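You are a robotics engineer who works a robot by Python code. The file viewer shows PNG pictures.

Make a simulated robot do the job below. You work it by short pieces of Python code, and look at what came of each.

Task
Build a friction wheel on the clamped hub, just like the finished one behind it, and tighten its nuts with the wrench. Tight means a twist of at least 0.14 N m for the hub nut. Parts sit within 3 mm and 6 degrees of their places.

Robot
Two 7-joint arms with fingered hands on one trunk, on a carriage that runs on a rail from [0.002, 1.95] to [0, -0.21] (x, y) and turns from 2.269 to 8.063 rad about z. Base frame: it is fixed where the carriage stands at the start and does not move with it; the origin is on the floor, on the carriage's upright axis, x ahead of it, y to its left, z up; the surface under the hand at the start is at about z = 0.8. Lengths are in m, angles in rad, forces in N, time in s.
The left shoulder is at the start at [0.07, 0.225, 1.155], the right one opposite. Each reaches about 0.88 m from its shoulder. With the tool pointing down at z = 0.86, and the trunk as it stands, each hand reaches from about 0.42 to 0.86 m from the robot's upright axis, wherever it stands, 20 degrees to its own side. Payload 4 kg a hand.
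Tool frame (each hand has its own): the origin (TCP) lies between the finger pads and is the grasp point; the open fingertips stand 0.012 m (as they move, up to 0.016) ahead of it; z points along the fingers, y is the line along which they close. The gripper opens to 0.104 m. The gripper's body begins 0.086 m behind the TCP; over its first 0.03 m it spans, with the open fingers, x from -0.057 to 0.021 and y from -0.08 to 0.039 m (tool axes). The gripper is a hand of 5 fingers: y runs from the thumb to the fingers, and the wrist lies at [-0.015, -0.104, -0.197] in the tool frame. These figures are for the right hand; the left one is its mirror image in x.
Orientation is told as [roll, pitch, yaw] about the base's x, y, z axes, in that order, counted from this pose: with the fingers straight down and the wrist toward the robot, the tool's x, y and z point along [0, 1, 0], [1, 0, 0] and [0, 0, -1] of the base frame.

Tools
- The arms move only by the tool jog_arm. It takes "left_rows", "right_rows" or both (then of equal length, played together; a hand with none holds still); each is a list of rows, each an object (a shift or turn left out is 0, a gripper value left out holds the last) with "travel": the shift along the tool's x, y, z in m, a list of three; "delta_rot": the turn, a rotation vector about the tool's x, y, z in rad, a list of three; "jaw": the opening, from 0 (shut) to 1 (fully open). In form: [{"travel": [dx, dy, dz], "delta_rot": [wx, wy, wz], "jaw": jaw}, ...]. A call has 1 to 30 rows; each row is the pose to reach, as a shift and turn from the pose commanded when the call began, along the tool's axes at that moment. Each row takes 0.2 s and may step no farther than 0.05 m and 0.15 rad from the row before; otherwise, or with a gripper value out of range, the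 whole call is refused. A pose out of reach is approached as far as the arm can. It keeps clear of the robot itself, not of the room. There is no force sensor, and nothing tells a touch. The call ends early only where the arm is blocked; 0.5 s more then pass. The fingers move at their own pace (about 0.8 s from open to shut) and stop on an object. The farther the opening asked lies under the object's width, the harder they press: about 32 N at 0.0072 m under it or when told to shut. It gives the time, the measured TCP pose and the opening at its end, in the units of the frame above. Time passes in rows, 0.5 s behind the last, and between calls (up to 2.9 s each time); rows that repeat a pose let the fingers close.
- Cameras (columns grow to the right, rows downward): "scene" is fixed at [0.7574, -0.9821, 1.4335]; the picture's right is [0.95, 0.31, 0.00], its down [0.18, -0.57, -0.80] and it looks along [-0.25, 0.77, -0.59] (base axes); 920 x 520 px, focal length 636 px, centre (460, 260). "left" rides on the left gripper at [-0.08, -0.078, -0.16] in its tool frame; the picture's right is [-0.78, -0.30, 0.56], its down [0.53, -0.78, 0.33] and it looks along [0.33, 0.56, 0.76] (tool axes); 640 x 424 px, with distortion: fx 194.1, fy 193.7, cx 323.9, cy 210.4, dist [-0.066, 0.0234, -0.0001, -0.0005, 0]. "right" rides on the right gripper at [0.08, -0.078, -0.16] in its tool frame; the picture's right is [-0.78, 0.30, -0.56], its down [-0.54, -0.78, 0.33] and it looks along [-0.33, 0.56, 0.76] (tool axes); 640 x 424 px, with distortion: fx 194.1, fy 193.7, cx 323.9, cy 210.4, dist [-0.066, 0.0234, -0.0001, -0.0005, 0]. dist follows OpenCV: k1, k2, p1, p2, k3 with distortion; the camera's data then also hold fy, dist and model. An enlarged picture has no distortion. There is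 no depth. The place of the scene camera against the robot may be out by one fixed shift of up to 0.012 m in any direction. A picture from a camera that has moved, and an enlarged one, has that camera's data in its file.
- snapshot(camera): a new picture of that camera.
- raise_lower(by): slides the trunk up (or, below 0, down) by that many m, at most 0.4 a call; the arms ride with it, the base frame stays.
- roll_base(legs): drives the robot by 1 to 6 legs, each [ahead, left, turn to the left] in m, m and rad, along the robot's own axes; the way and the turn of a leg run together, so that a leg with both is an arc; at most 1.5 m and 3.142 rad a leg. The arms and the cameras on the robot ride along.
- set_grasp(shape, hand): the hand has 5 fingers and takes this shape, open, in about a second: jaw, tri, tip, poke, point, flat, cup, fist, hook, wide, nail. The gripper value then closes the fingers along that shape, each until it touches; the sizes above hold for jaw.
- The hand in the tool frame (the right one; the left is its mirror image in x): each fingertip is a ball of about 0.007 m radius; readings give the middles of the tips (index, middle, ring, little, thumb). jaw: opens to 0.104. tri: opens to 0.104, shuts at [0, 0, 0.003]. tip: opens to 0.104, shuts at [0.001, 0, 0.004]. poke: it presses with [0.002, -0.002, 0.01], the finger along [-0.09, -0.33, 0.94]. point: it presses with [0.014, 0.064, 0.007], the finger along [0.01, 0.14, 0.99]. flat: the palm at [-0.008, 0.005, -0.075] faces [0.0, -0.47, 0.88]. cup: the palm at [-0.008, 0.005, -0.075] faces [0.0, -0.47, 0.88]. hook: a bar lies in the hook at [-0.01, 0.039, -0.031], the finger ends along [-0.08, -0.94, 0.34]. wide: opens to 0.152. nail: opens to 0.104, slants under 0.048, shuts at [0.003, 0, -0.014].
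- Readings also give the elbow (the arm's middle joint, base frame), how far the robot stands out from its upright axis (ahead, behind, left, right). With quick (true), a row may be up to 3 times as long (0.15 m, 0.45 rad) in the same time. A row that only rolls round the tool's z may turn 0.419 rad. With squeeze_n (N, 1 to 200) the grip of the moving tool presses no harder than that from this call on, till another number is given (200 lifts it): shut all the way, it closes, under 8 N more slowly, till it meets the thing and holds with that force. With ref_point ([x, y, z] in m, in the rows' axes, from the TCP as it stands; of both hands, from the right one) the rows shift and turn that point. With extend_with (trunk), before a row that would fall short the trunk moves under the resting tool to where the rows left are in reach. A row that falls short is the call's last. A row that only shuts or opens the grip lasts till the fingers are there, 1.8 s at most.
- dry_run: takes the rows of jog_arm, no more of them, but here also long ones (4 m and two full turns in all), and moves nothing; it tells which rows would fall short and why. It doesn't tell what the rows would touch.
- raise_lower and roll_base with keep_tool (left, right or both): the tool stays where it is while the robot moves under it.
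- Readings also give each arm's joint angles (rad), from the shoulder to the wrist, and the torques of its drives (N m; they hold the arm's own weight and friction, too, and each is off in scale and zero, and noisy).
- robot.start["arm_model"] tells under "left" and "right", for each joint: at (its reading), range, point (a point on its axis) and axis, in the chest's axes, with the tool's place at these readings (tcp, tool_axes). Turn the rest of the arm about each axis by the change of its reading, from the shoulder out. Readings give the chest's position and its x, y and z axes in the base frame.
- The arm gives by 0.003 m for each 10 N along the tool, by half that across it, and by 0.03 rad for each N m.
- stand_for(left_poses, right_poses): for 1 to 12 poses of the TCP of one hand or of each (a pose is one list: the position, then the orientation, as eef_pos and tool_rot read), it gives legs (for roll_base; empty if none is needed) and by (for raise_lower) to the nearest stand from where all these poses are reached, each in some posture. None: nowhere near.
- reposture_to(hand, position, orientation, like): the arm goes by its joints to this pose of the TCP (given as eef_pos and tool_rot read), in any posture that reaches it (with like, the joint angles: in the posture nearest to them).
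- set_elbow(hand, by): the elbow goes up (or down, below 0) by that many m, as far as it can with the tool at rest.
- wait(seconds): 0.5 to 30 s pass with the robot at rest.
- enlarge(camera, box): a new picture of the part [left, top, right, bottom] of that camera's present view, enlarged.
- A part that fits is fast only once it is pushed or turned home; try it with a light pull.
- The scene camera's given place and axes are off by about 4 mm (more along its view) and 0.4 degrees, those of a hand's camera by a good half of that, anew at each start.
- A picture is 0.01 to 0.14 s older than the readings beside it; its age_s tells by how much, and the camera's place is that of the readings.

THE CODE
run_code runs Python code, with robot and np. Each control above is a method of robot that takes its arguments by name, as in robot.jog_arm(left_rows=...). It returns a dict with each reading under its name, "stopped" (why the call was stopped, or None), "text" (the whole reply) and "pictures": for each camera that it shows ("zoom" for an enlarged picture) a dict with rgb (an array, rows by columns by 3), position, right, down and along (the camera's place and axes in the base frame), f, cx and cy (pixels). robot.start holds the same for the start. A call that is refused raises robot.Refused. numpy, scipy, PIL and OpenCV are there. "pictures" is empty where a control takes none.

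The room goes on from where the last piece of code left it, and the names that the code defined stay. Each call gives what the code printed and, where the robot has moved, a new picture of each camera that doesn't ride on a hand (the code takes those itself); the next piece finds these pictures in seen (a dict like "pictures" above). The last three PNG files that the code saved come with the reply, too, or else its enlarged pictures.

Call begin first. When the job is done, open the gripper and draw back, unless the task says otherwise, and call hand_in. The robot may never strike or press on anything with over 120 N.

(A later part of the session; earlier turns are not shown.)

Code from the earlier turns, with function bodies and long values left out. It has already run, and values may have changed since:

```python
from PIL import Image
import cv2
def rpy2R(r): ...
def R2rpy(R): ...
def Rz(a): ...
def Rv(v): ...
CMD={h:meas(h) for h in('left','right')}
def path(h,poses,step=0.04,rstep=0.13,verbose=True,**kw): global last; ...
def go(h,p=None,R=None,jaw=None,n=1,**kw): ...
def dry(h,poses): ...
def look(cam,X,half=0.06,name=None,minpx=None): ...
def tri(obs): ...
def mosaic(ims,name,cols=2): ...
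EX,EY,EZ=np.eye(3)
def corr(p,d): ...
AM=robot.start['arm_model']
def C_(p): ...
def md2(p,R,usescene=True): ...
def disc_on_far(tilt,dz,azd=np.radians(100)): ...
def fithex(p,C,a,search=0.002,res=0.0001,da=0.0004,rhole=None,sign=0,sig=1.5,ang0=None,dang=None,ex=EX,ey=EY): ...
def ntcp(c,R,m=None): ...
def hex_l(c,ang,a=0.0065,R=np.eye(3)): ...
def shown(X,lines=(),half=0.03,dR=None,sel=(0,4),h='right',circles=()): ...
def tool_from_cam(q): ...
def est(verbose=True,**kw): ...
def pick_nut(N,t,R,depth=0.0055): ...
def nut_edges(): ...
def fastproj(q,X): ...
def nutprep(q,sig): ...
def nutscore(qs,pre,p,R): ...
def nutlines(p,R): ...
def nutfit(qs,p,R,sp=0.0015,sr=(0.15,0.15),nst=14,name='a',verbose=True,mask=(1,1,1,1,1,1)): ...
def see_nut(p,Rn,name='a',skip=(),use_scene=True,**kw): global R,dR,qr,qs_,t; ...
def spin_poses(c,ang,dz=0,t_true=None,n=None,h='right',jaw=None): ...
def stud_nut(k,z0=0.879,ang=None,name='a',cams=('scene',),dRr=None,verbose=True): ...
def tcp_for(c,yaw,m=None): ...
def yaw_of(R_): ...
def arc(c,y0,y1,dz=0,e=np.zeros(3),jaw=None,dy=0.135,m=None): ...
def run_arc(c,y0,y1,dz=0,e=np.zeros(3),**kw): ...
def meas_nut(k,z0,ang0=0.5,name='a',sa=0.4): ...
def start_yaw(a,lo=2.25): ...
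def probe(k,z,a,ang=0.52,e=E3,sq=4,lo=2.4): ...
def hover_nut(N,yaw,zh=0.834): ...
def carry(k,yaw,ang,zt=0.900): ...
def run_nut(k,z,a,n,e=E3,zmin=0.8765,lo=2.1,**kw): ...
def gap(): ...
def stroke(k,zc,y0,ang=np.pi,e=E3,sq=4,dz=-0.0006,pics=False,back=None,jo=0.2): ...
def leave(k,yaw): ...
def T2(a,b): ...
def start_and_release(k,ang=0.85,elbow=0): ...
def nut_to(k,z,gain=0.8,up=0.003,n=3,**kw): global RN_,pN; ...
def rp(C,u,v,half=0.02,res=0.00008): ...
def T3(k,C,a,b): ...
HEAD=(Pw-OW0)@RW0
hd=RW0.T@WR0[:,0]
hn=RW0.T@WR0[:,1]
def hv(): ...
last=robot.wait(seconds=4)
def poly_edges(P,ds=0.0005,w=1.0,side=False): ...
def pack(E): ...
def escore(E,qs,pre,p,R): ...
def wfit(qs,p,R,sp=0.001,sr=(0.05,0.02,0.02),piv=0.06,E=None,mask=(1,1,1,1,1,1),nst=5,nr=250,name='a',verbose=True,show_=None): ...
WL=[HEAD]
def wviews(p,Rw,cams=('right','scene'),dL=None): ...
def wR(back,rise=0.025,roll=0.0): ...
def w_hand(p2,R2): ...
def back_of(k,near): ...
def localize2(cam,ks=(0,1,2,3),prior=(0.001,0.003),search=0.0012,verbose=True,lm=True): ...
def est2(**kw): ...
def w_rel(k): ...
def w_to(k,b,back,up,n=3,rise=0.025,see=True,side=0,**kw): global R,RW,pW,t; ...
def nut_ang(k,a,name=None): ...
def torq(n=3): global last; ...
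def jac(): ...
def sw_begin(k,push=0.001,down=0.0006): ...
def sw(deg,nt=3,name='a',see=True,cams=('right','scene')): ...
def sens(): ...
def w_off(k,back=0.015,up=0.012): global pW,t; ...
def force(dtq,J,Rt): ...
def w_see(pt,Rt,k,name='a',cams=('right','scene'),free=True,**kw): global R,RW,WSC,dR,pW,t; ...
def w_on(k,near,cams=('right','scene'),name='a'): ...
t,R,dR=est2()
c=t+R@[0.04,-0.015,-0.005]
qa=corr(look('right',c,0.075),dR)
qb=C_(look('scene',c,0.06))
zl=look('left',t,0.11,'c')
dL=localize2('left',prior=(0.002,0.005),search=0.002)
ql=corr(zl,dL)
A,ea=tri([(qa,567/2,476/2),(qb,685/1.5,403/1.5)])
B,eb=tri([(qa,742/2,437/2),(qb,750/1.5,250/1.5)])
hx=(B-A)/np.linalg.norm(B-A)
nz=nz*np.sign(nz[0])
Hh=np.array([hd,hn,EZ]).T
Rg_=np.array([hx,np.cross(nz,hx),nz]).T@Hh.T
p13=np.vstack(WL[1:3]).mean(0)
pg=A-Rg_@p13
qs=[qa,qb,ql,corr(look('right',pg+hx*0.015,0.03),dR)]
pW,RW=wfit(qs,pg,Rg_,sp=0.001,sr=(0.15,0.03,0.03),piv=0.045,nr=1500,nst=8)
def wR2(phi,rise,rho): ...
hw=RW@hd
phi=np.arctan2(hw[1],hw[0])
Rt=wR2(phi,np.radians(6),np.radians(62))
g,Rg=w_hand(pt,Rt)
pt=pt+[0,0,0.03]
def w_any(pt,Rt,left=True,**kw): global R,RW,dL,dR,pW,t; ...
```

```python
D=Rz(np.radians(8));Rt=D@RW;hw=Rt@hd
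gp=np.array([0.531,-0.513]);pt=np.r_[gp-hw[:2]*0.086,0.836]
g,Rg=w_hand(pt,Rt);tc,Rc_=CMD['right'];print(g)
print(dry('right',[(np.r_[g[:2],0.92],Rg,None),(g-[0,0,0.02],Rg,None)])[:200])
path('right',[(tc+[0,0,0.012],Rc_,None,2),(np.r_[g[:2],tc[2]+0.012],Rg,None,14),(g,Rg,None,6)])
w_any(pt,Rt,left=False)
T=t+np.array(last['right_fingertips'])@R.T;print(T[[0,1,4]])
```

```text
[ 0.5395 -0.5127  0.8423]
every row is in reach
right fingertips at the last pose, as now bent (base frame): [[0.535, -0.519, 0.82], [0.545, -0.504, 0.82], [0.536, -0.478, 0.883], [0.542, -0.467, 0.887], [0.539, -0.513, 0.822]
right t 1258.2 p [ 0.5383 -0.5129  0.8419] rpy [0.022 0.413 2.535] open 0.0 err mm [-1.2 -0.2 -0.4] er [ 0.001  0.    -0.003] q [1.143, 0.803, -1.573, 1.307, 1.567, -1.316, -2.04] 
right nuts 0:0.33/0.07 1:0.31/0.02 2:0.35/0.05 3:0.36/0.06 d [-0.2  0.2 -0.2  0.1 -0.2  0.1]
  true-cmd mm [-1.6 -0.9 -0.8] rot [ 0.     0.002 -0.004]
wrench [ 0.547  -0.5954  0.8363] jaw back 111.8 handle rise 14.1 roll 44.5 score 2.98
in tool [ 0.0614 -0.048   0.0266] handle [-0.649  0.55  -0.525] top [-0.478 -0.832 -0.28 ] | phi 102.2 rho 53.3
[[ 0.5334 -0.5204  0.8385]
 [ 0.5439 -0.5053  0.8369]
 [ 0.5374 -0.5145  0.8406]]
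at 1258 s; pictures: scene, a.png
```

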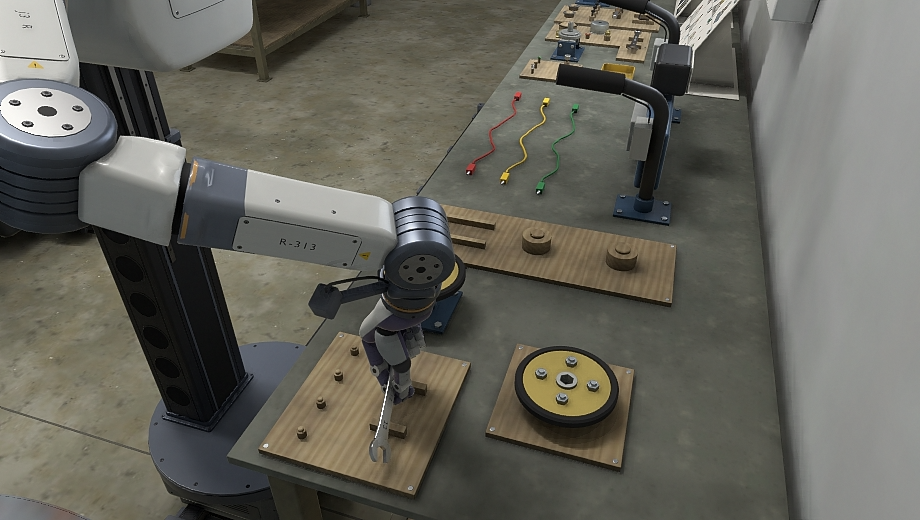

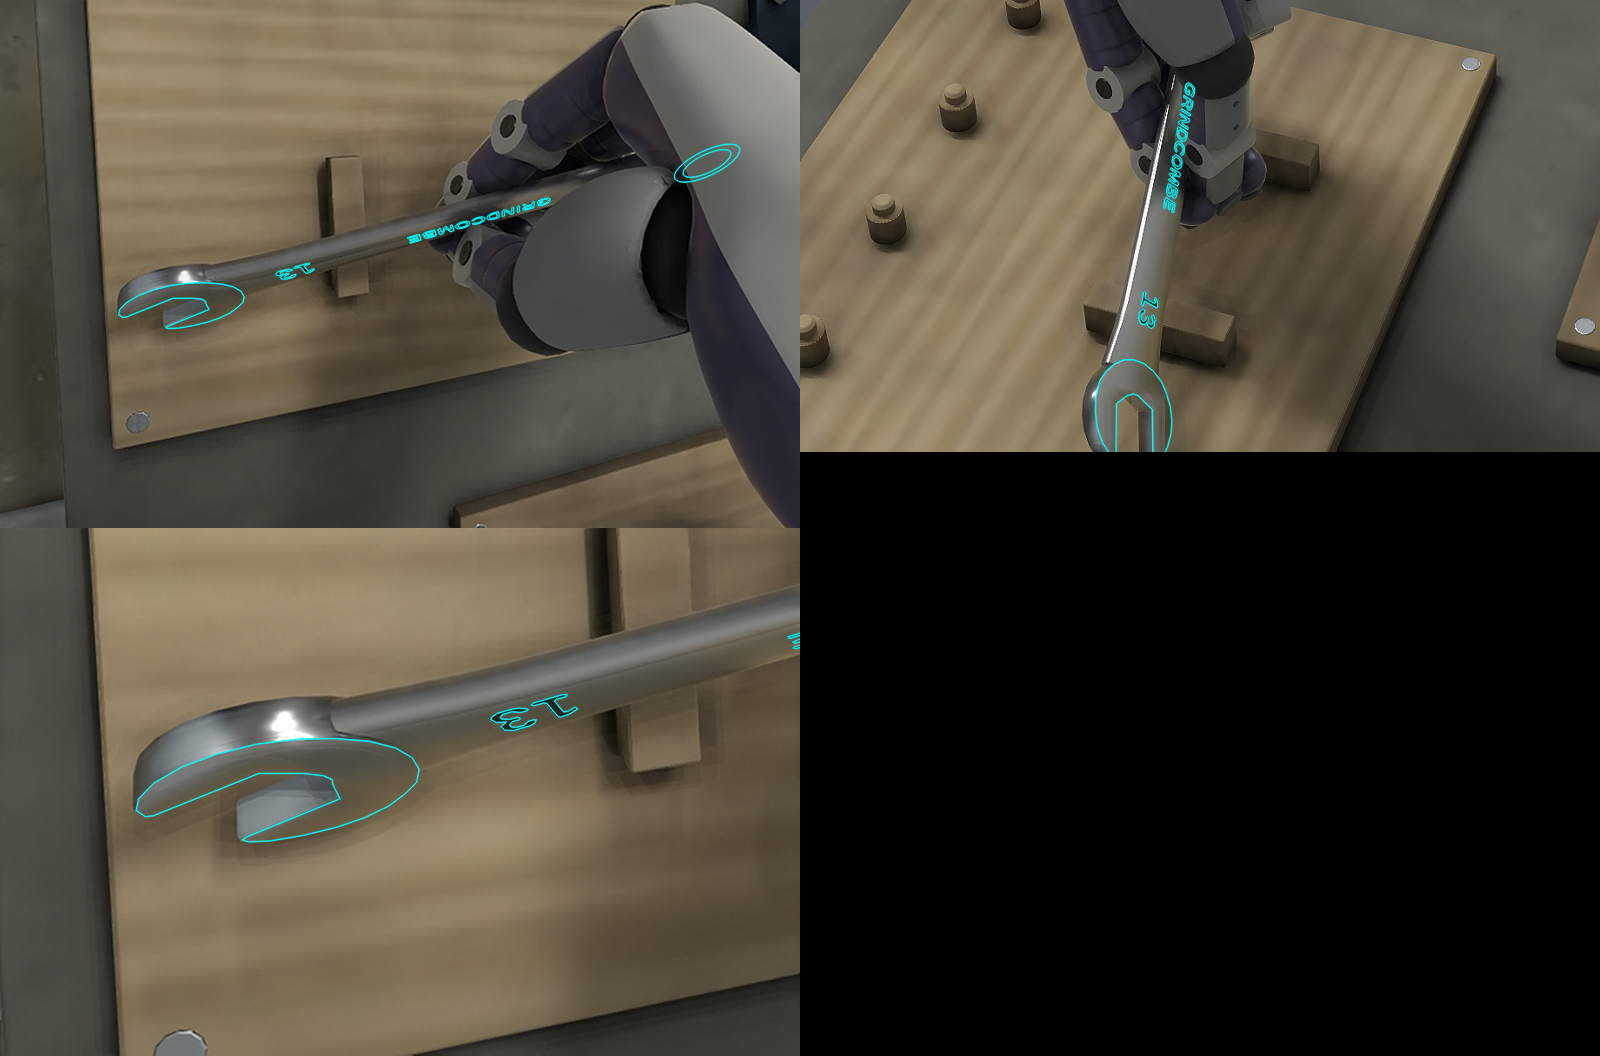

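```python
tc,Rc_=CMD['right']
path('right',[(tc+[0.002,0.002,-0.017],Rc_,None,6)])
i0=look('scene',(0.535,-0.53,0.83),0.06)['rgb'];j0=look('right',(0.535,-0.54,0.83),0.07)['rgb']
go('right',jaw=0.03,n=3)
print(last['right_fingertips'])
mosaic([i0,j0,look('scene',(0.535,-0.53,0.83),0.06)['rgb'],look('right',(0.535,-0.54,0.83),0.07)['rgb']],'a',2)
```

```text
right t 1259.7 p [ 0.5407 -0.5102  0.824 ] rpy [0.022 0.413 2.535] open 0.0 err mm [-0.8  0.5 -1.3] er [ 0.001  0.    -0.003] q [1.117, 0.773, -1.573, 1.26, 1.56, -1.293, -2.058] 
right t 1260.5 p [ 0.5406 -0.5101  0.8241] rpy [0.022 0.413 2.535] open 0.0001 err mm [-0.9  0.6 -1.2] er [ 0.001  0.    -0.003] q [1.117, 0.773, -1.573, 1.26, 1.559, -1.292, -2.058] 
[[0.009, 0.0015, 0.0038], [-0.0094, 0.0033, 0.0015], [-0.0255, -0.0039, -0.0646], [-0.0367, -0.0047, -0.0696], [0.0015, -0.0003, 0.0002]]
at 1261 s; pictures: scene, a.png
```

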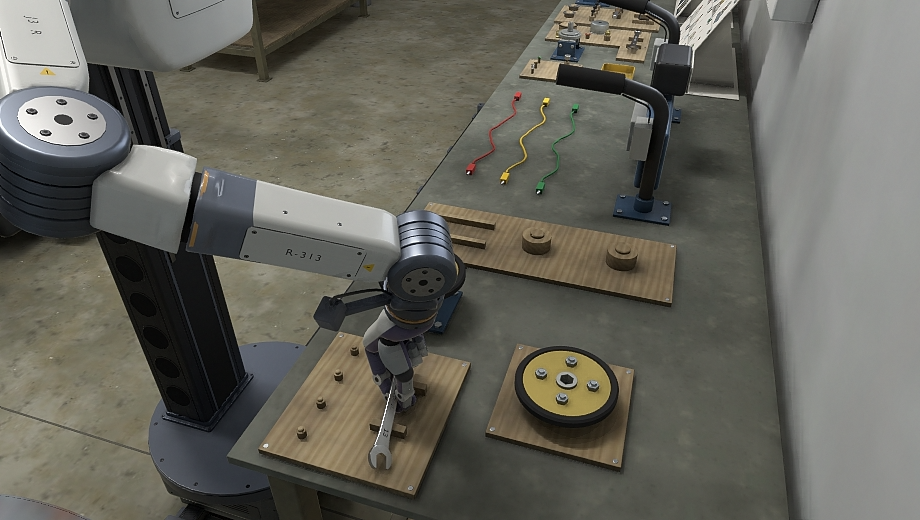

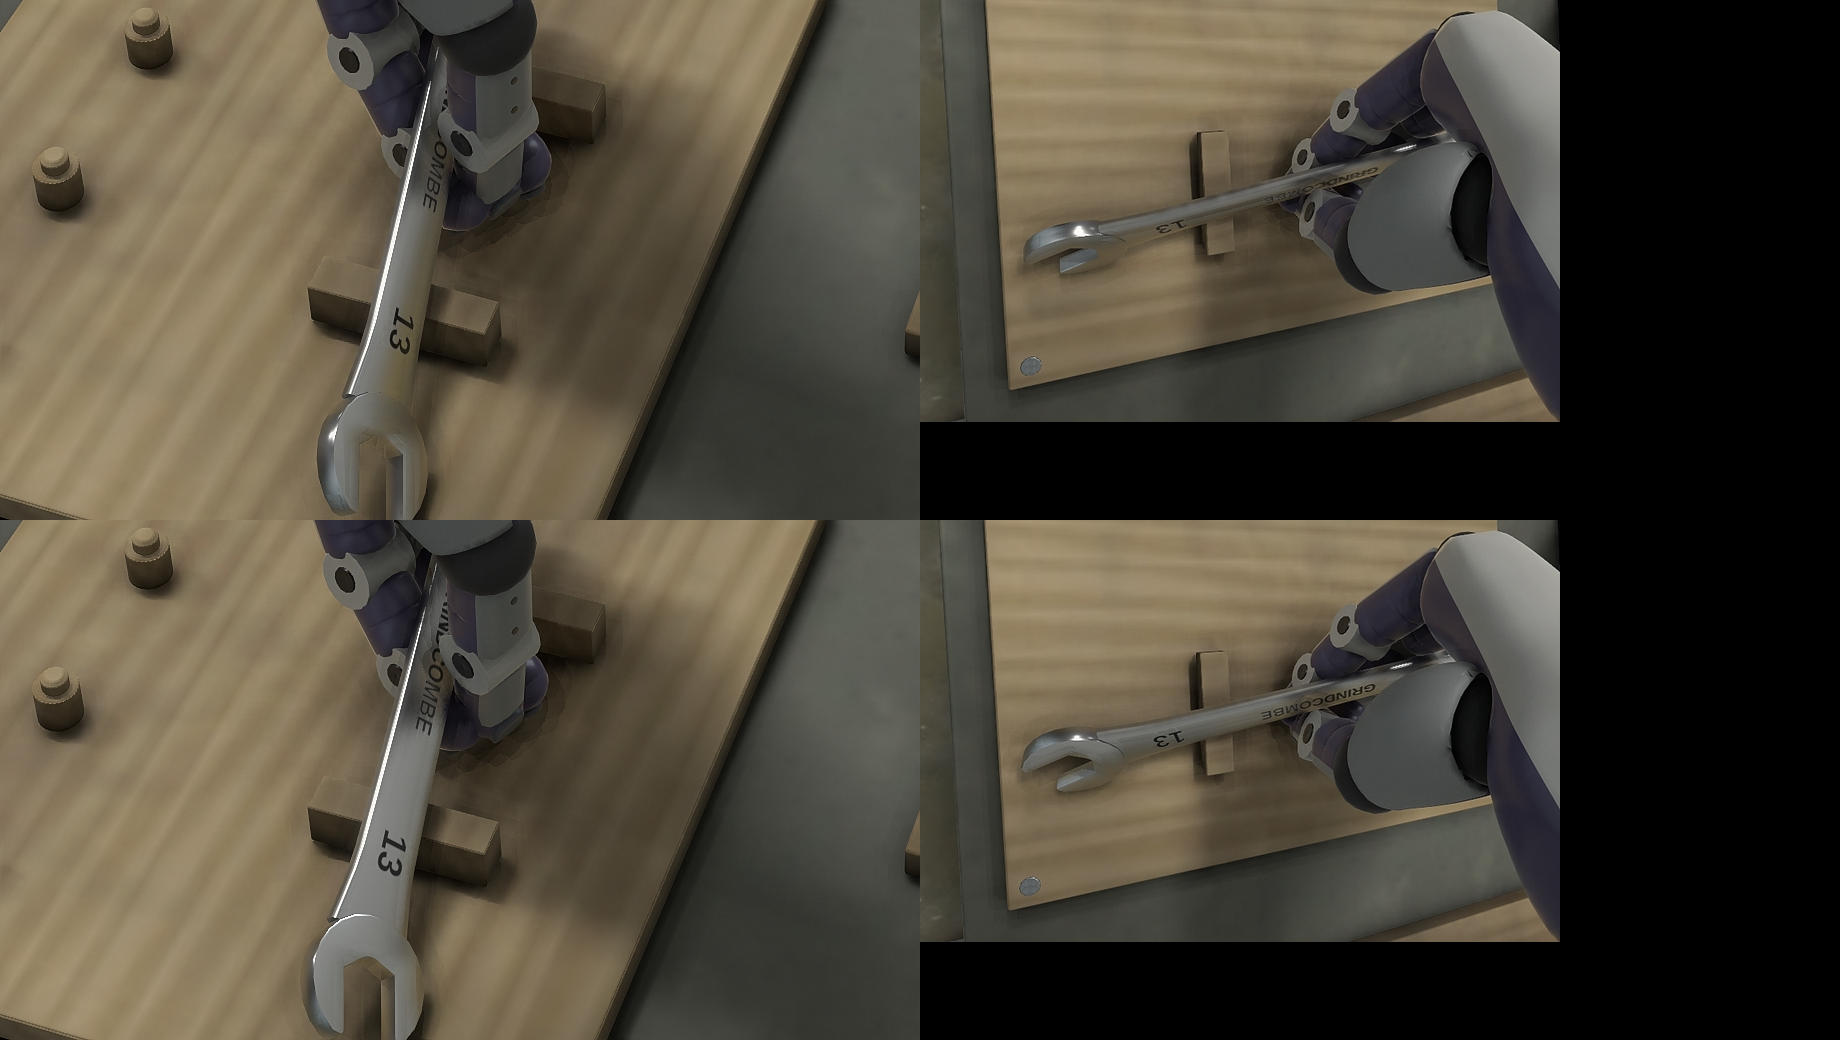

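```python
def Rtilt(yaw,pitch): return rpy2R([0,pitch,yaw])
tc,Rc_=CMD['right'];print(np.round(Rtilt(2.535,0.413)-Rc_,2))
tipM=tc+Rc_@np.array([-0.0094,0.0033,0.002])
R1=Rtilt(2.65,0.28);p1=tipM+[-0.004,0,-0.001]-R1@np.array([-0.0094,0.0125,0.004])
path('right',[(p1,R1,0.12,5)])
print(last['right_fingertips'])
mosaic([look('scene',(0.535,-0.53,0.83),0.06)['rgb'],look('right',(0.535,-0.54,0.83),0.07)['rgb']],'a',2)
```

```text
[[ 0.    0.    0.01]
 [-0.    0.    0.02]
 [-0.02  0.   -0.  ]]
right t 1262.0 p [ 0.5449 -0.5143  0.8278] rpy [0.    0.28  2.644] open 0.0127 err mm [-1.3  1.  -0.5] er [ 0.     0.    -0.006] q [1.121, 0.719, -1.539, 1.093, 1.672, -1.419, -2.314] 
[[0.0099, 0.0139, 0.0036], [-0.0078, 0.0129, 0.0041], [-0.025, -0.007, -0.0557], [-0.0366, -0.008, -0.0613], [0.0004, -0.0134, 0.0034]]
at 1262 s; pictures: scene, a.png
```

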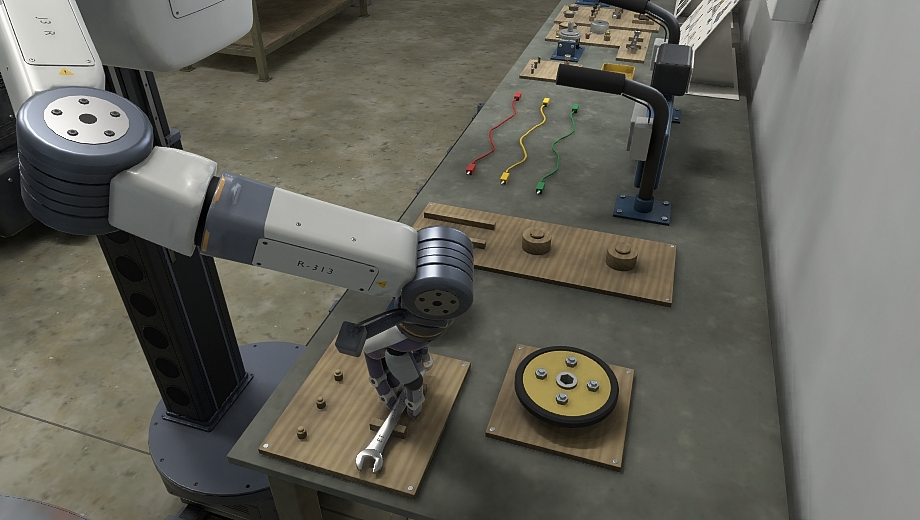

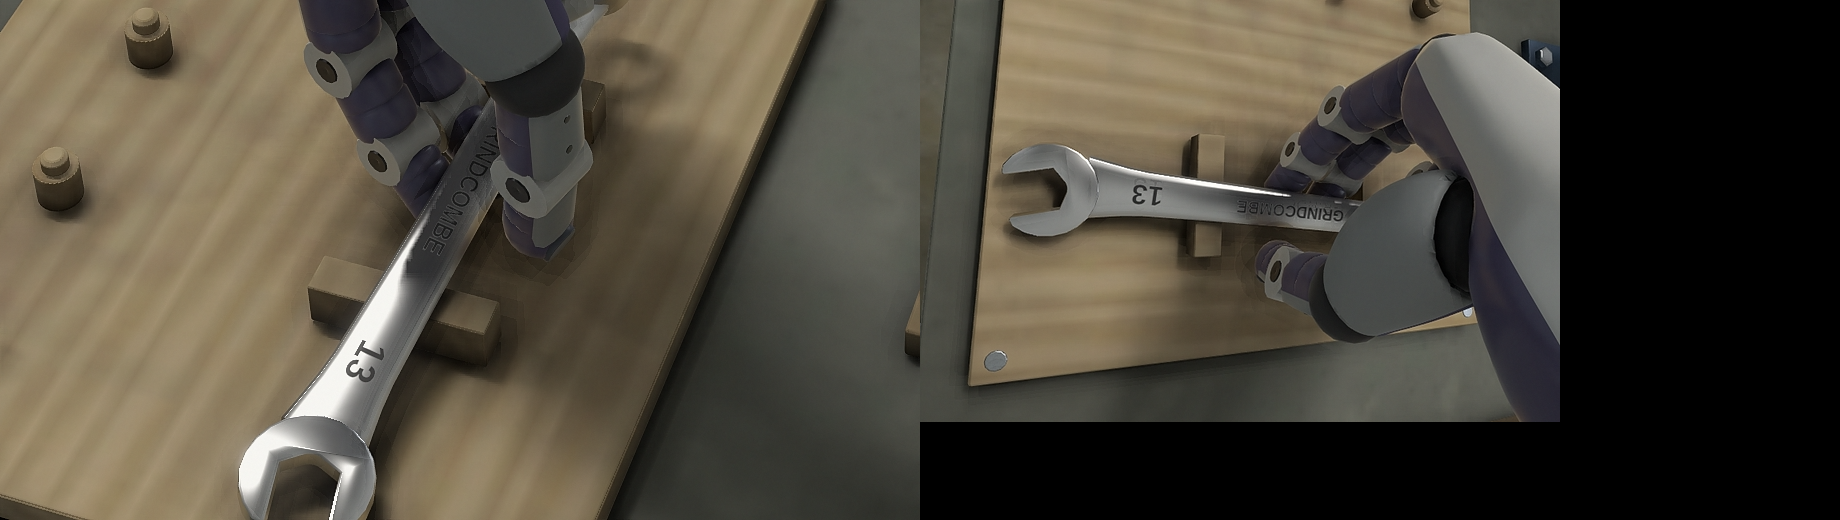

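```python
tc,Rc_=CMD['right'];tipM=tc+Rc_@np.array([-0.008,0.013,0.004])
R1=Rtilt(2.85,0.08);p1=tipM+[-0.012,0.001,-0.001]-R1@np.array([-0.0085,0.020,0.004])
path('right',[(p1,R1,0.25,7)])
i0=look('right',(0.535,-0.54,0.83),0.07)['rgb']
path('right',[(p1+[0,0,0.022],Rtilt(2.95,0),None,5)])
pt=np.array([0.535,-0.6,0.8246]);Rt=wR2(np.radians(86),0,0)
w_any(pt,Rt,left=False,sp=0.004,sr=(0.02,0.02,0.05),piv=0.06,nr=3000)
```

```text
right t 1263.8 p [ 0.5426 -0.5148  0.8252] rpy [-0.002  0.079  2.847] open 0.0254 err mm [-1.7  0.8 -0.2] er [ 0.002  0.    -0.003] q [1.129, 0.557, -1.545, 0.771, 1.73, -1.653, -2.655] 
right t 1265.1 p [ 0.5441 -0.5152  0.8488] rpy [-0.003  0.001  2.95 ] open 0.0254 err mm [-0.2  0.4  1.4] er [ 0.003 -0.002  0.   ] q [1.168, 0.501, -1.557, 0.681, 1.723, -1.784, -2.773] 
no nuts seen
  true-cmd mm [-1.6 -0.4 -0.6] rot [ 0.    -0.001 -0.001]
wrench [ 0.5288 -0.6001  0.8251] jaw back 96.1 handle rise 0.1 roll -0.5 score 4.42
in tool [ 0.0851 -0.0025  0.0202] handle [-0.999  0.046 -0.001] top [ 0.001  0.008 -1.   ] | phi 81.6 rho -0.5
at 1265 s; pictures: scene, a.png
```

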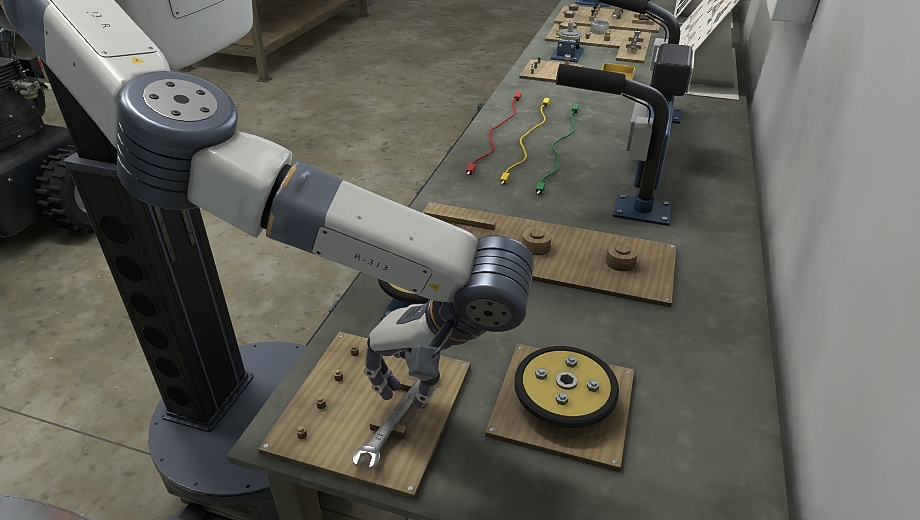

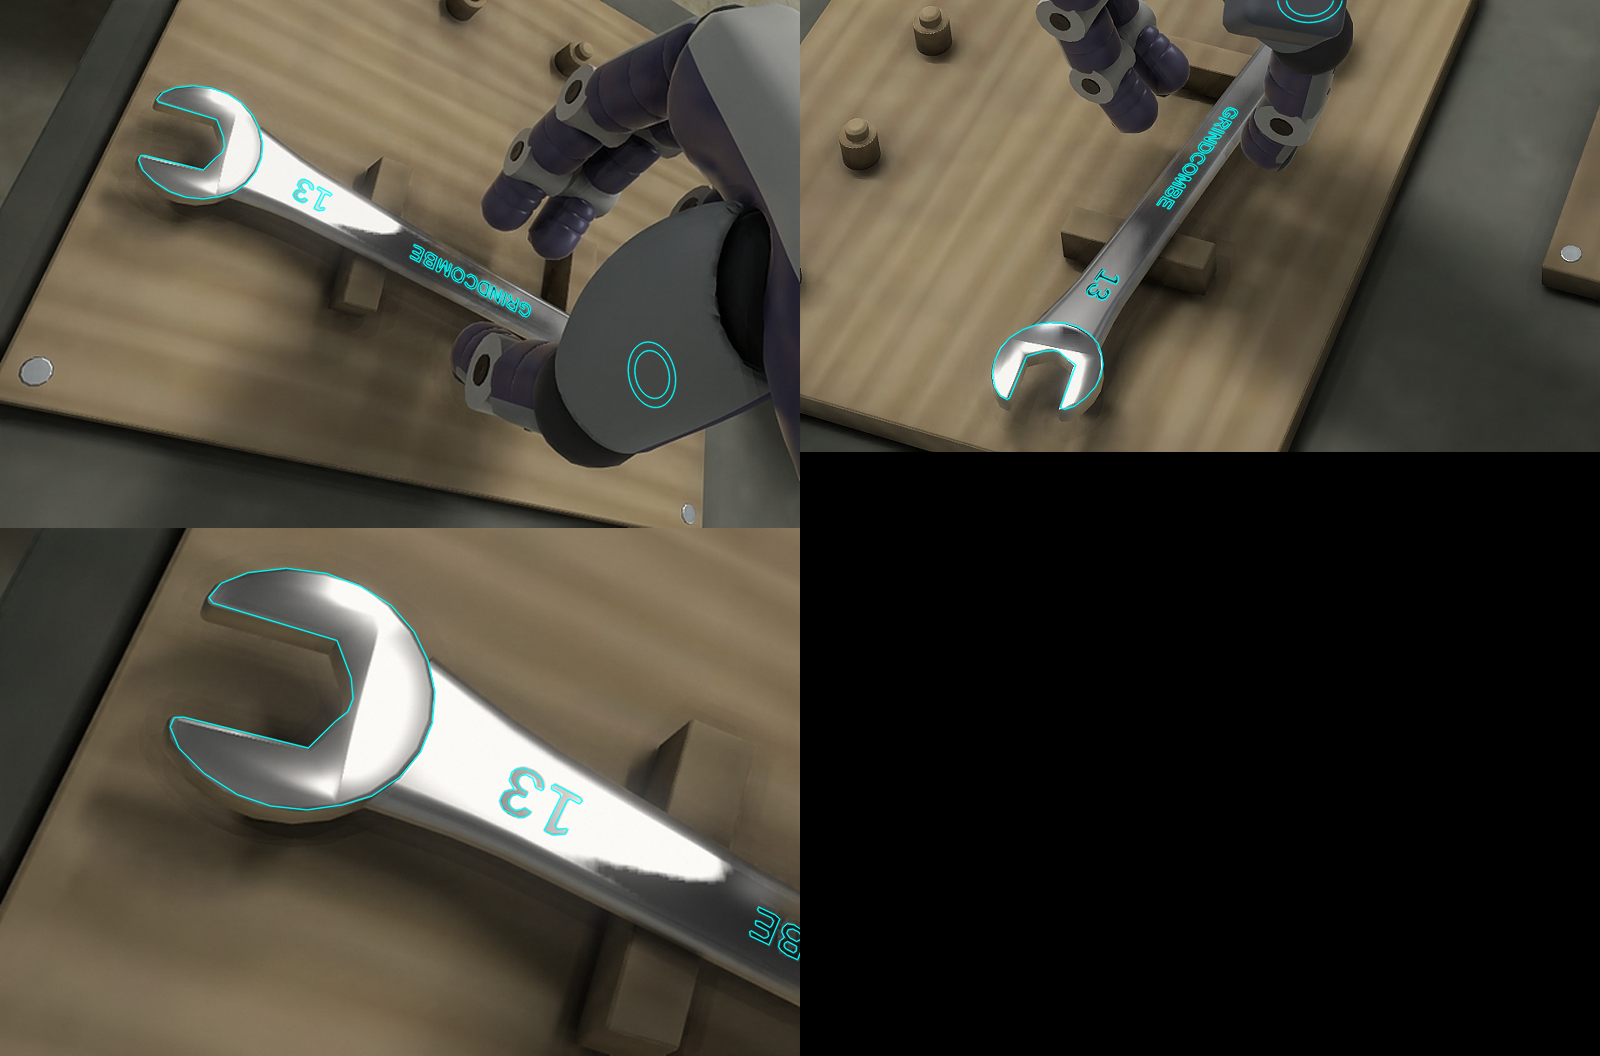

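```python
def grip_state(verbose=True):
    F=np.array(last['right_fingertips'])[[0,1,4]];W=(t+F@R.T-pW)@RW@Hh
    W[:,2]+=0.0026
    if verbose: print('   tips in wrench frame (L, side, above mid) mm',np.round(W*1000,1).tolist())
    return W
def w_flat(name='a'):
    global t,R,dR,pW,RW
    t,R,dR=est(skip=('stud','ns2'))
    pW,RW=wfit(wviews(pW,RW),pW,RW,sp=0.0015,sr=(0.03,0.015,0.03),piv=0.07,nr=800,nst=5,name=name)
    return grip_state()
def w_approach(L,dz=0.0,jaw=0.17,tilt=-0.03):
    hw=RW@hd;phi=np.arctan2(hw[1],hw[0]);Rg=Rtilt(phi+np.pi/2,tilt)
    c=pW+hw*L-[0,0,0.0026]+[0,0,dz];tc,Rc_=CMD['right']
    g=c-Rg@np.array([-0.0004,-0.0015,0.0037])+(tc-t)
    path('right',[(np.r_[g[:2],max(tc[2],g[2]+0.012)],Rg,0.24,3),(g+[0,0,0.006],Rg,None,3),(g,Rg,None,3),(g,Rg,jaw,2)])
    return w_flat()
W=w_approach(0.079,jaw=0.2)
```

```text
right t 1267.9 p [ 0.5402 -0.521   0.8288] rpy [ 0.003 -0.034  2.991] open 0.0189 err mm [-0.4  0.7  0.4] er [-0.002  0.004 -0.004] q [1.14, 0.429, -1.569, 0.531, 1.693, -1.801, -2.889] 
right loc ns1:0.5 ns3:0.1 fs0:0.2 fs3:0.2 d [ 0.2 -0.1  0.8  2.5 -3.2  1.2]
  true-cmd mm [-2.  -0.7 -0.3] rot [-0.005  0.004 -0.004]  true-read [-1.7 -1.4 -0.7]
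wrench [ 0.5288 -0.6003  0.8249] jaw back 97.0 handle rise 0.2 roll 0.4 score 4.18
   tips in wrench frame (L, side, above mid) mm [[70.9, 19.2, 0.2], [87.9, 17.1, 0.1], [78.1, -15.4, 0.7]]
at 1268 s; pictures: scene, a.png
```

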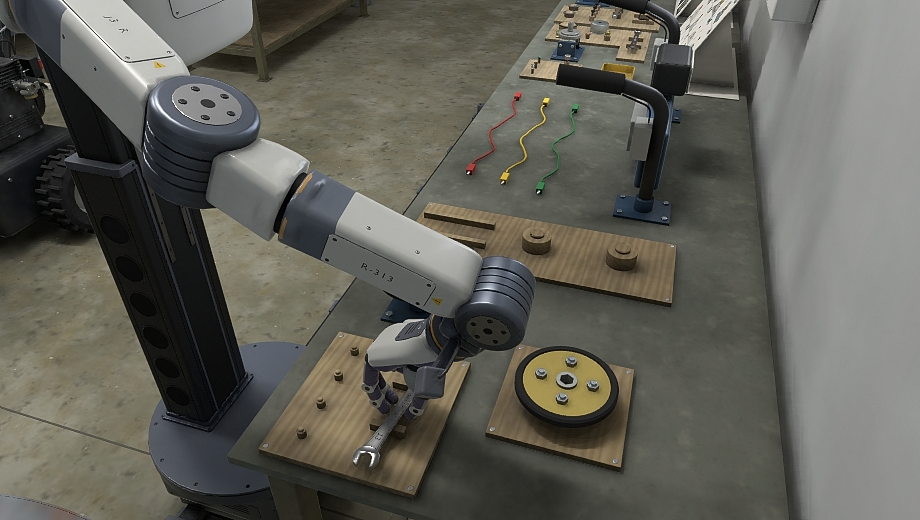

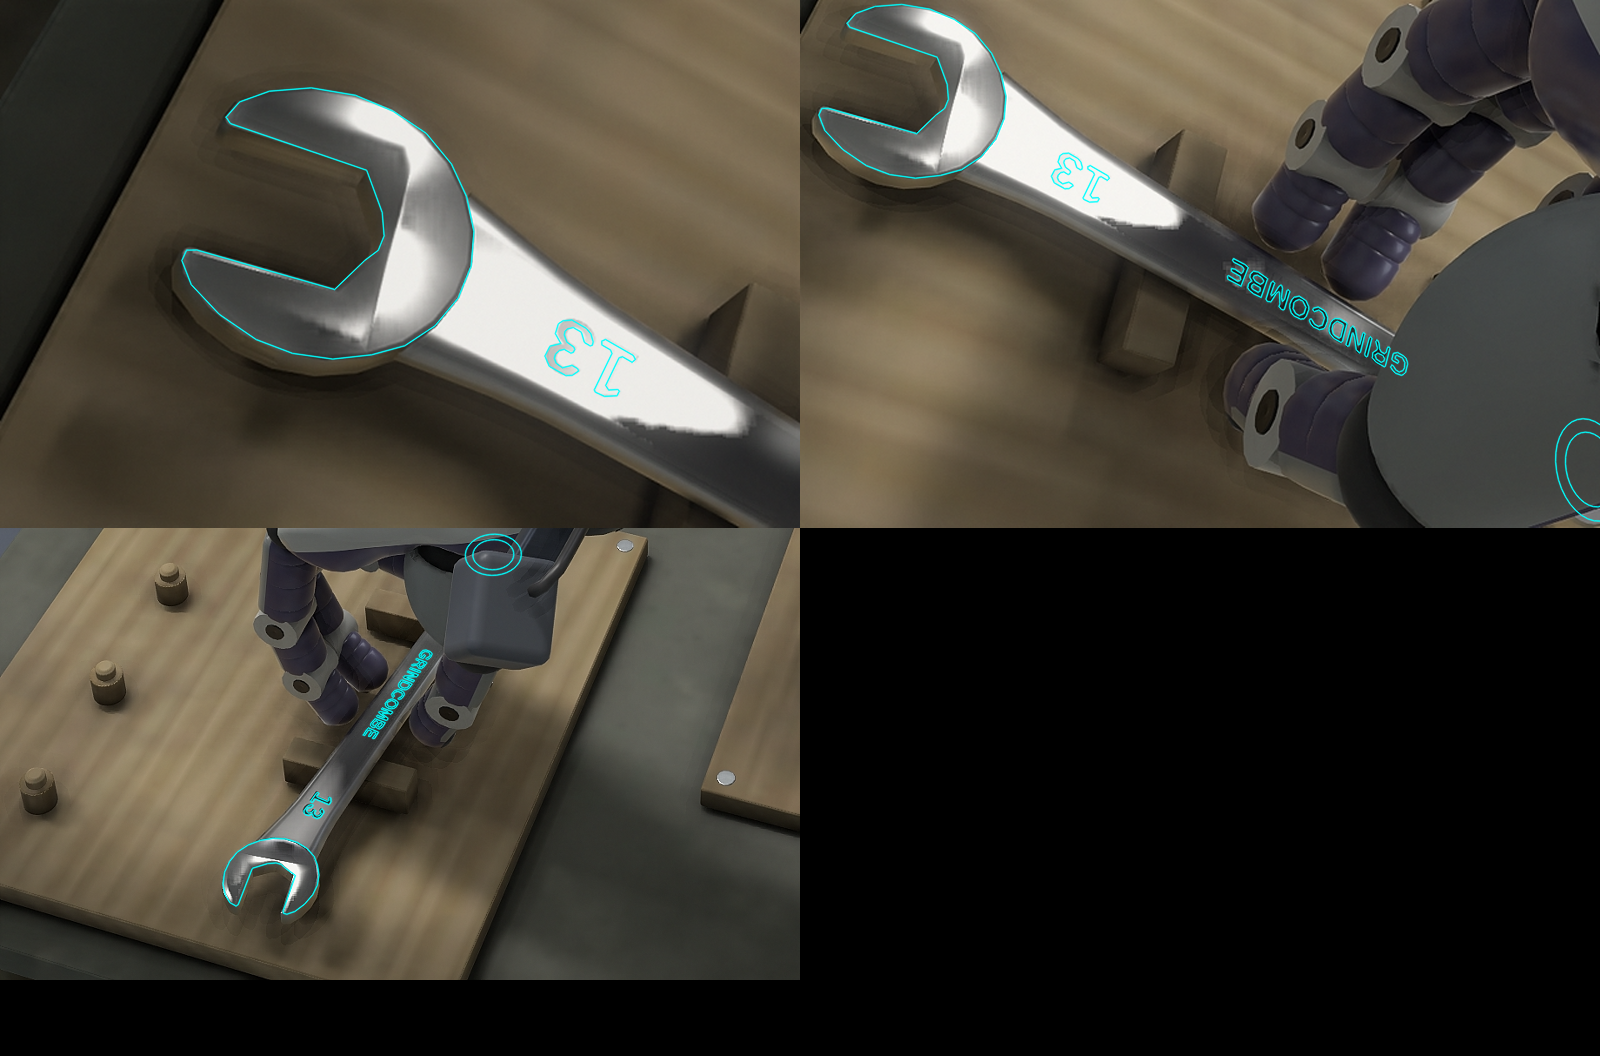

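```python
path('right',[(CMD['right'][0],CMD['right'][1],0.0,1),(CMD['right'][0],CMD['right'][1],None,2)],squeeze_n=10)
W=w_flat(None)
Rt=wR2(np.radians(85),0,0);pt=np.array([0.522,-0.587,0.8286])
g,Rg=w_hand(pt,Rt);tc,Rc_=CMD['right']
path('right',[(tc+[0,0,0.004],Rc_,None,2),(g,Rg,None,5)]);pW,RW=pt,Rt
W=w_flat(None)
for i in range(3):
    tc,Rc_=CMD['right']
    path('right',[(tc+[0.004,0,0.004],Rz(-0.15)@Rc_,None,4),(tc,Rc_,None,4)]*3,verbose=False)
    last=robot.wait(seconds=4)
    W=w_flat()
```

```text
right t 1269.6 p [ 0.5403 -0.5211  0.8289] rpy [ 0.003 -0.034  2.991] open 0.0084 err mm [-0.3  0.6  0.5] er [-0.002  0.004 -0.004] q [1.14, 0.429, -1.569, 0.531, 1.693, -1.801, -2.889] 
right loc ns1:0.5 ns3:0.1 fs0:0.2 fs3:0.2 d [ 0.1 -0.1  0.8  2.7 -3.1  1.3]
  true-cmd mm [-2.  -0.8 -0.2] rot [-0.005  0.004 -0.004]  true-read [-1.7 -1.3 -0.7]
wrench [ 0.5324 -0.6008  0.825 ] jaw back 97.8 handle rise 0.2 roll 1.6 score 3.95
   tips in wrench frame (L, side, above mid) mm [[70.1, 13.4, -0.6], [87.3, 12.9, -0.1], [77.8, -10.2, 1.1]]
right t 1271.4 p [ 0.5268 -0.5082  0.8322] rpy [ 0.    -0.007  3.02 ] open 0.008 err mm [-0.9 -0.5  0.6] er [ 0.004  0.004 -0.005] q [1.155, 0.525, -1.618, 0.775, 1.738, -1.745, -2.772] 
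right loc ns1:0.5 ns3:0.1 fs0:0.2 fs3:0.2 d [-0.7 -0.1 -0.6  0.1 -1.7  1.8]
  true-cmd mm [-1.6 -0.7  0.9] rot [ 0.001  0.004 -0.005]  true-read [-0.7 -0.2  0.3]
wrench [ 0.5279 -0.5871  0.8256] jaw back 100.5 handle rise 0.5 roll 20.6 score 3.50
   tips in wrench frame (L, side, above mid) mm [[70.9, 13.4, -0.3], [88.3, 12.8, -0.5], [77.1, -1.1, 7.1]]
right loc ns1:0.5 ns3:0.1 fs0:0.2 fs3:0.1 d [ 0.2 -0.4  0.9  1.9 -3.   2. ]
  true-cmd mm [-0.7 -0.5  3.5] rot [-0.005  0.002 -0.001]  true-read [-2.  -1.2 -0.4]
wrench [ 0.521  -0.5857  0.8252] jaw back 93.7 handle rise 0.1 roll -4.8 score 3.54
   tips in wrench frame (L, side, above mid) mm [[68.6, 10.5, 7.3], [86.1, 11.6, 10.1], [77.4, 5.5, 10.2]]
right loc ns1:0.4 ns3:0.1 fs0:0.2 fs3:0.1 d [ 0.1 -0.3 -0.1  1.9 -2.5  2.2]
  true-cmd mm [-1.3 -0.2  3.2] rot [-0.002  0.002 -0.   ]  true-read [-1.2 -0.5 -0.8]
wrench [ 0.519  -0.5851  0.8253] jaw back 92.4 handle rise 0.0 roll -4.5 score 3.51
   tips in wrench frame (L, side, above mid) mm [[68.5, 11.7, 8.5], [85.8, 12.1, 9.9], [76.4, 6.3, 10.3]]
right loc ns1:0.4 ns3:0.0 fs0:0.2 fs3:0.1 d [-0.4 -0.9 -0.5  0.8 -0.6  1.2]
  true-cmd mm [-1.1 -0.1  3.1] rot [-0.006  0.002 -0.001]  true-read [-1.2 -0.5 -0.9]
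wrench [ 0.5176 -0.5848  0.8253] jaw back 91.2 handle rise -0.1 roll -4.7 score 3.67
   tips in wrench frame (L, side, above mid) mm [[68.4, 11.6, 8.4], [85.7, 12.4, 9.9], [75.8, 6.7, 11.6]]
at 1303 s; pictures: scene, a.png
```

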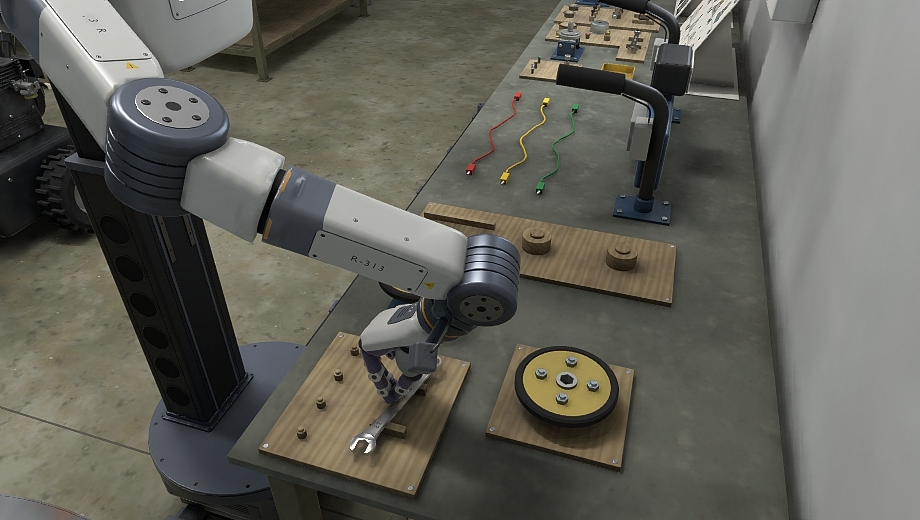

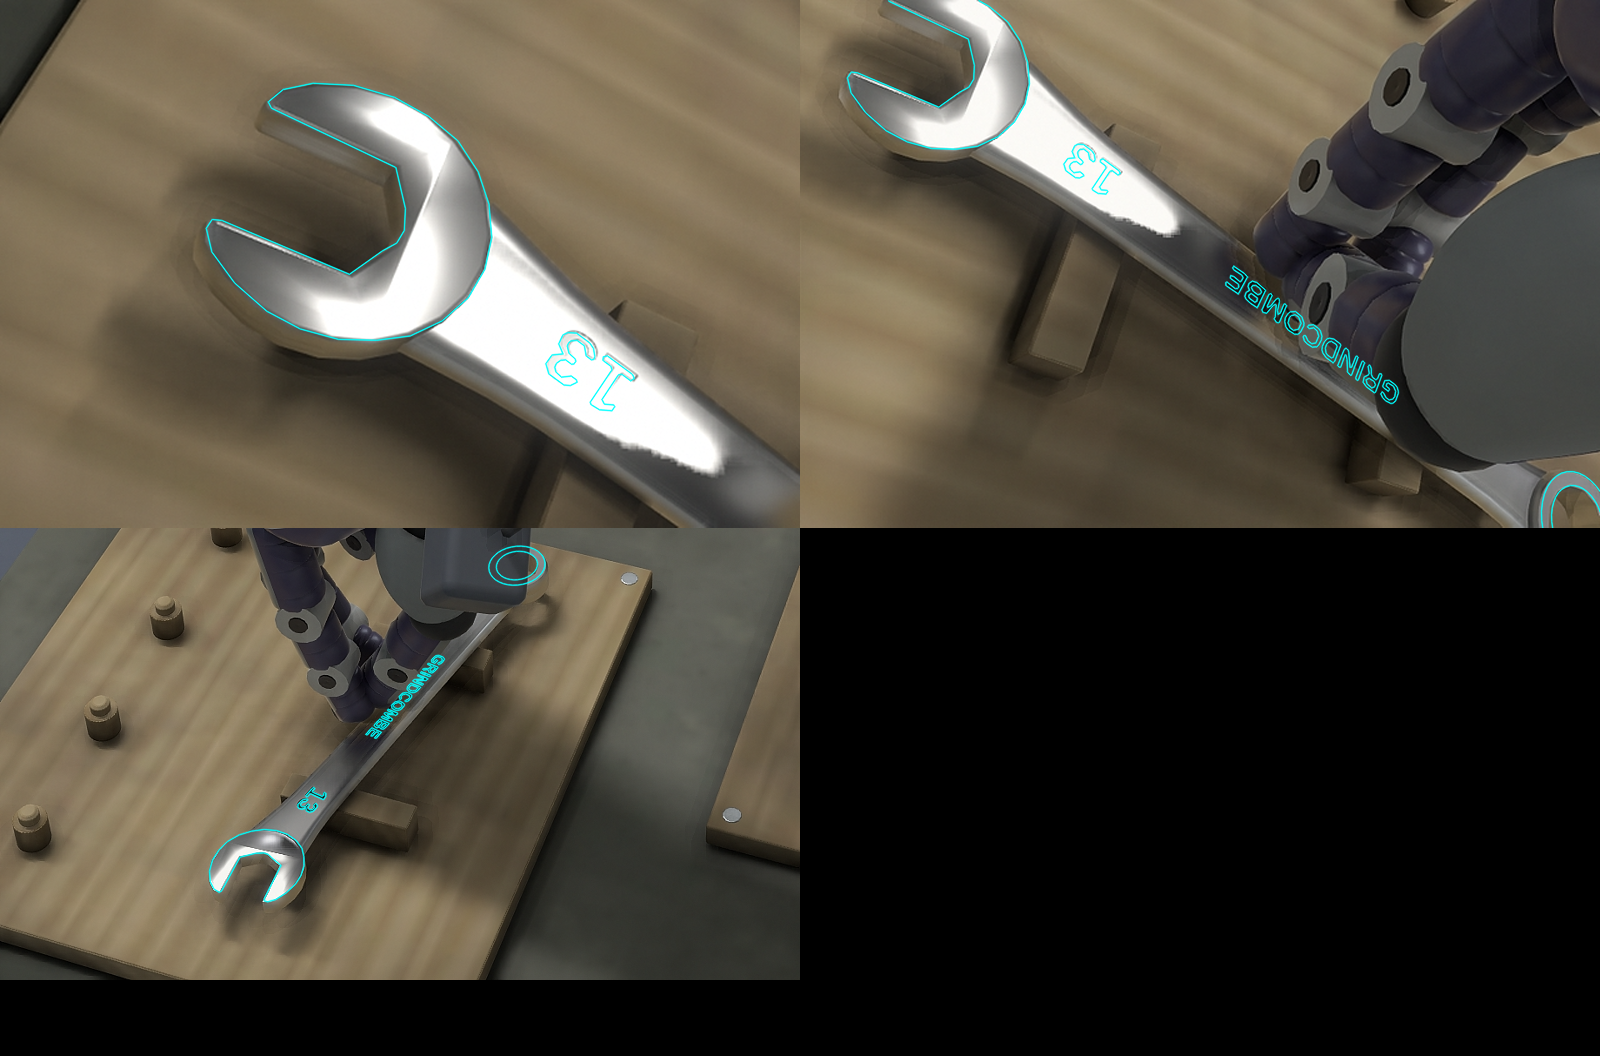

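```python
tc,Rc_=CMD['right']
path('right',[(tc+[0,0,0.012],Rc_,None,3),(tc+[0,0,0.03],Rc_,0.2,2)])
W=w_flat()
print(AM['right']['range'])
```

```text
right t 1304.0 p [ 0.5273 -0.5075  0.8626] rpy [ 0.006 -0.006  3.024] open 0.0205 err mm [-0.4  0.2  1. ] er [-0.002  0.004 -0.001] q [1.196, 0.576, -1.602, 0.88, 1.744, -1.785, -2.714] 
right loc ns1:0.2 ns3:0.1 fs0:0.0 fs3:0.1 d [ 0.8  0.8 -0.   0.3 -2.4  0.5]
  true-cmd mm [-1.6 -0.8 -0.5] rot [-0.004  0.004 -0.   ]  true-read [-1.1 -1.  -1.5]
wrench [ 0.518  -0.5849  0.8252] jaw back 91.3 handle rise -0.0 roll -0.2 score 4.07
   tips in wrench frame (L, side, above mid) mm [[65.4, 25.1, 33.1], [82.8, 28.3, 33.3], [77.2, -8.4, 34.8]]
[[-1.15192, 2.96706], [-0.40143, 2.56563], [-2.56563, 2.56563], [0.03491, 2.51327], [-2.86234, 2.86234], [-2.00713, 2.00713], [-3.00197, 3.00197]]
at 1304 s; pictures: scene, a.png
```

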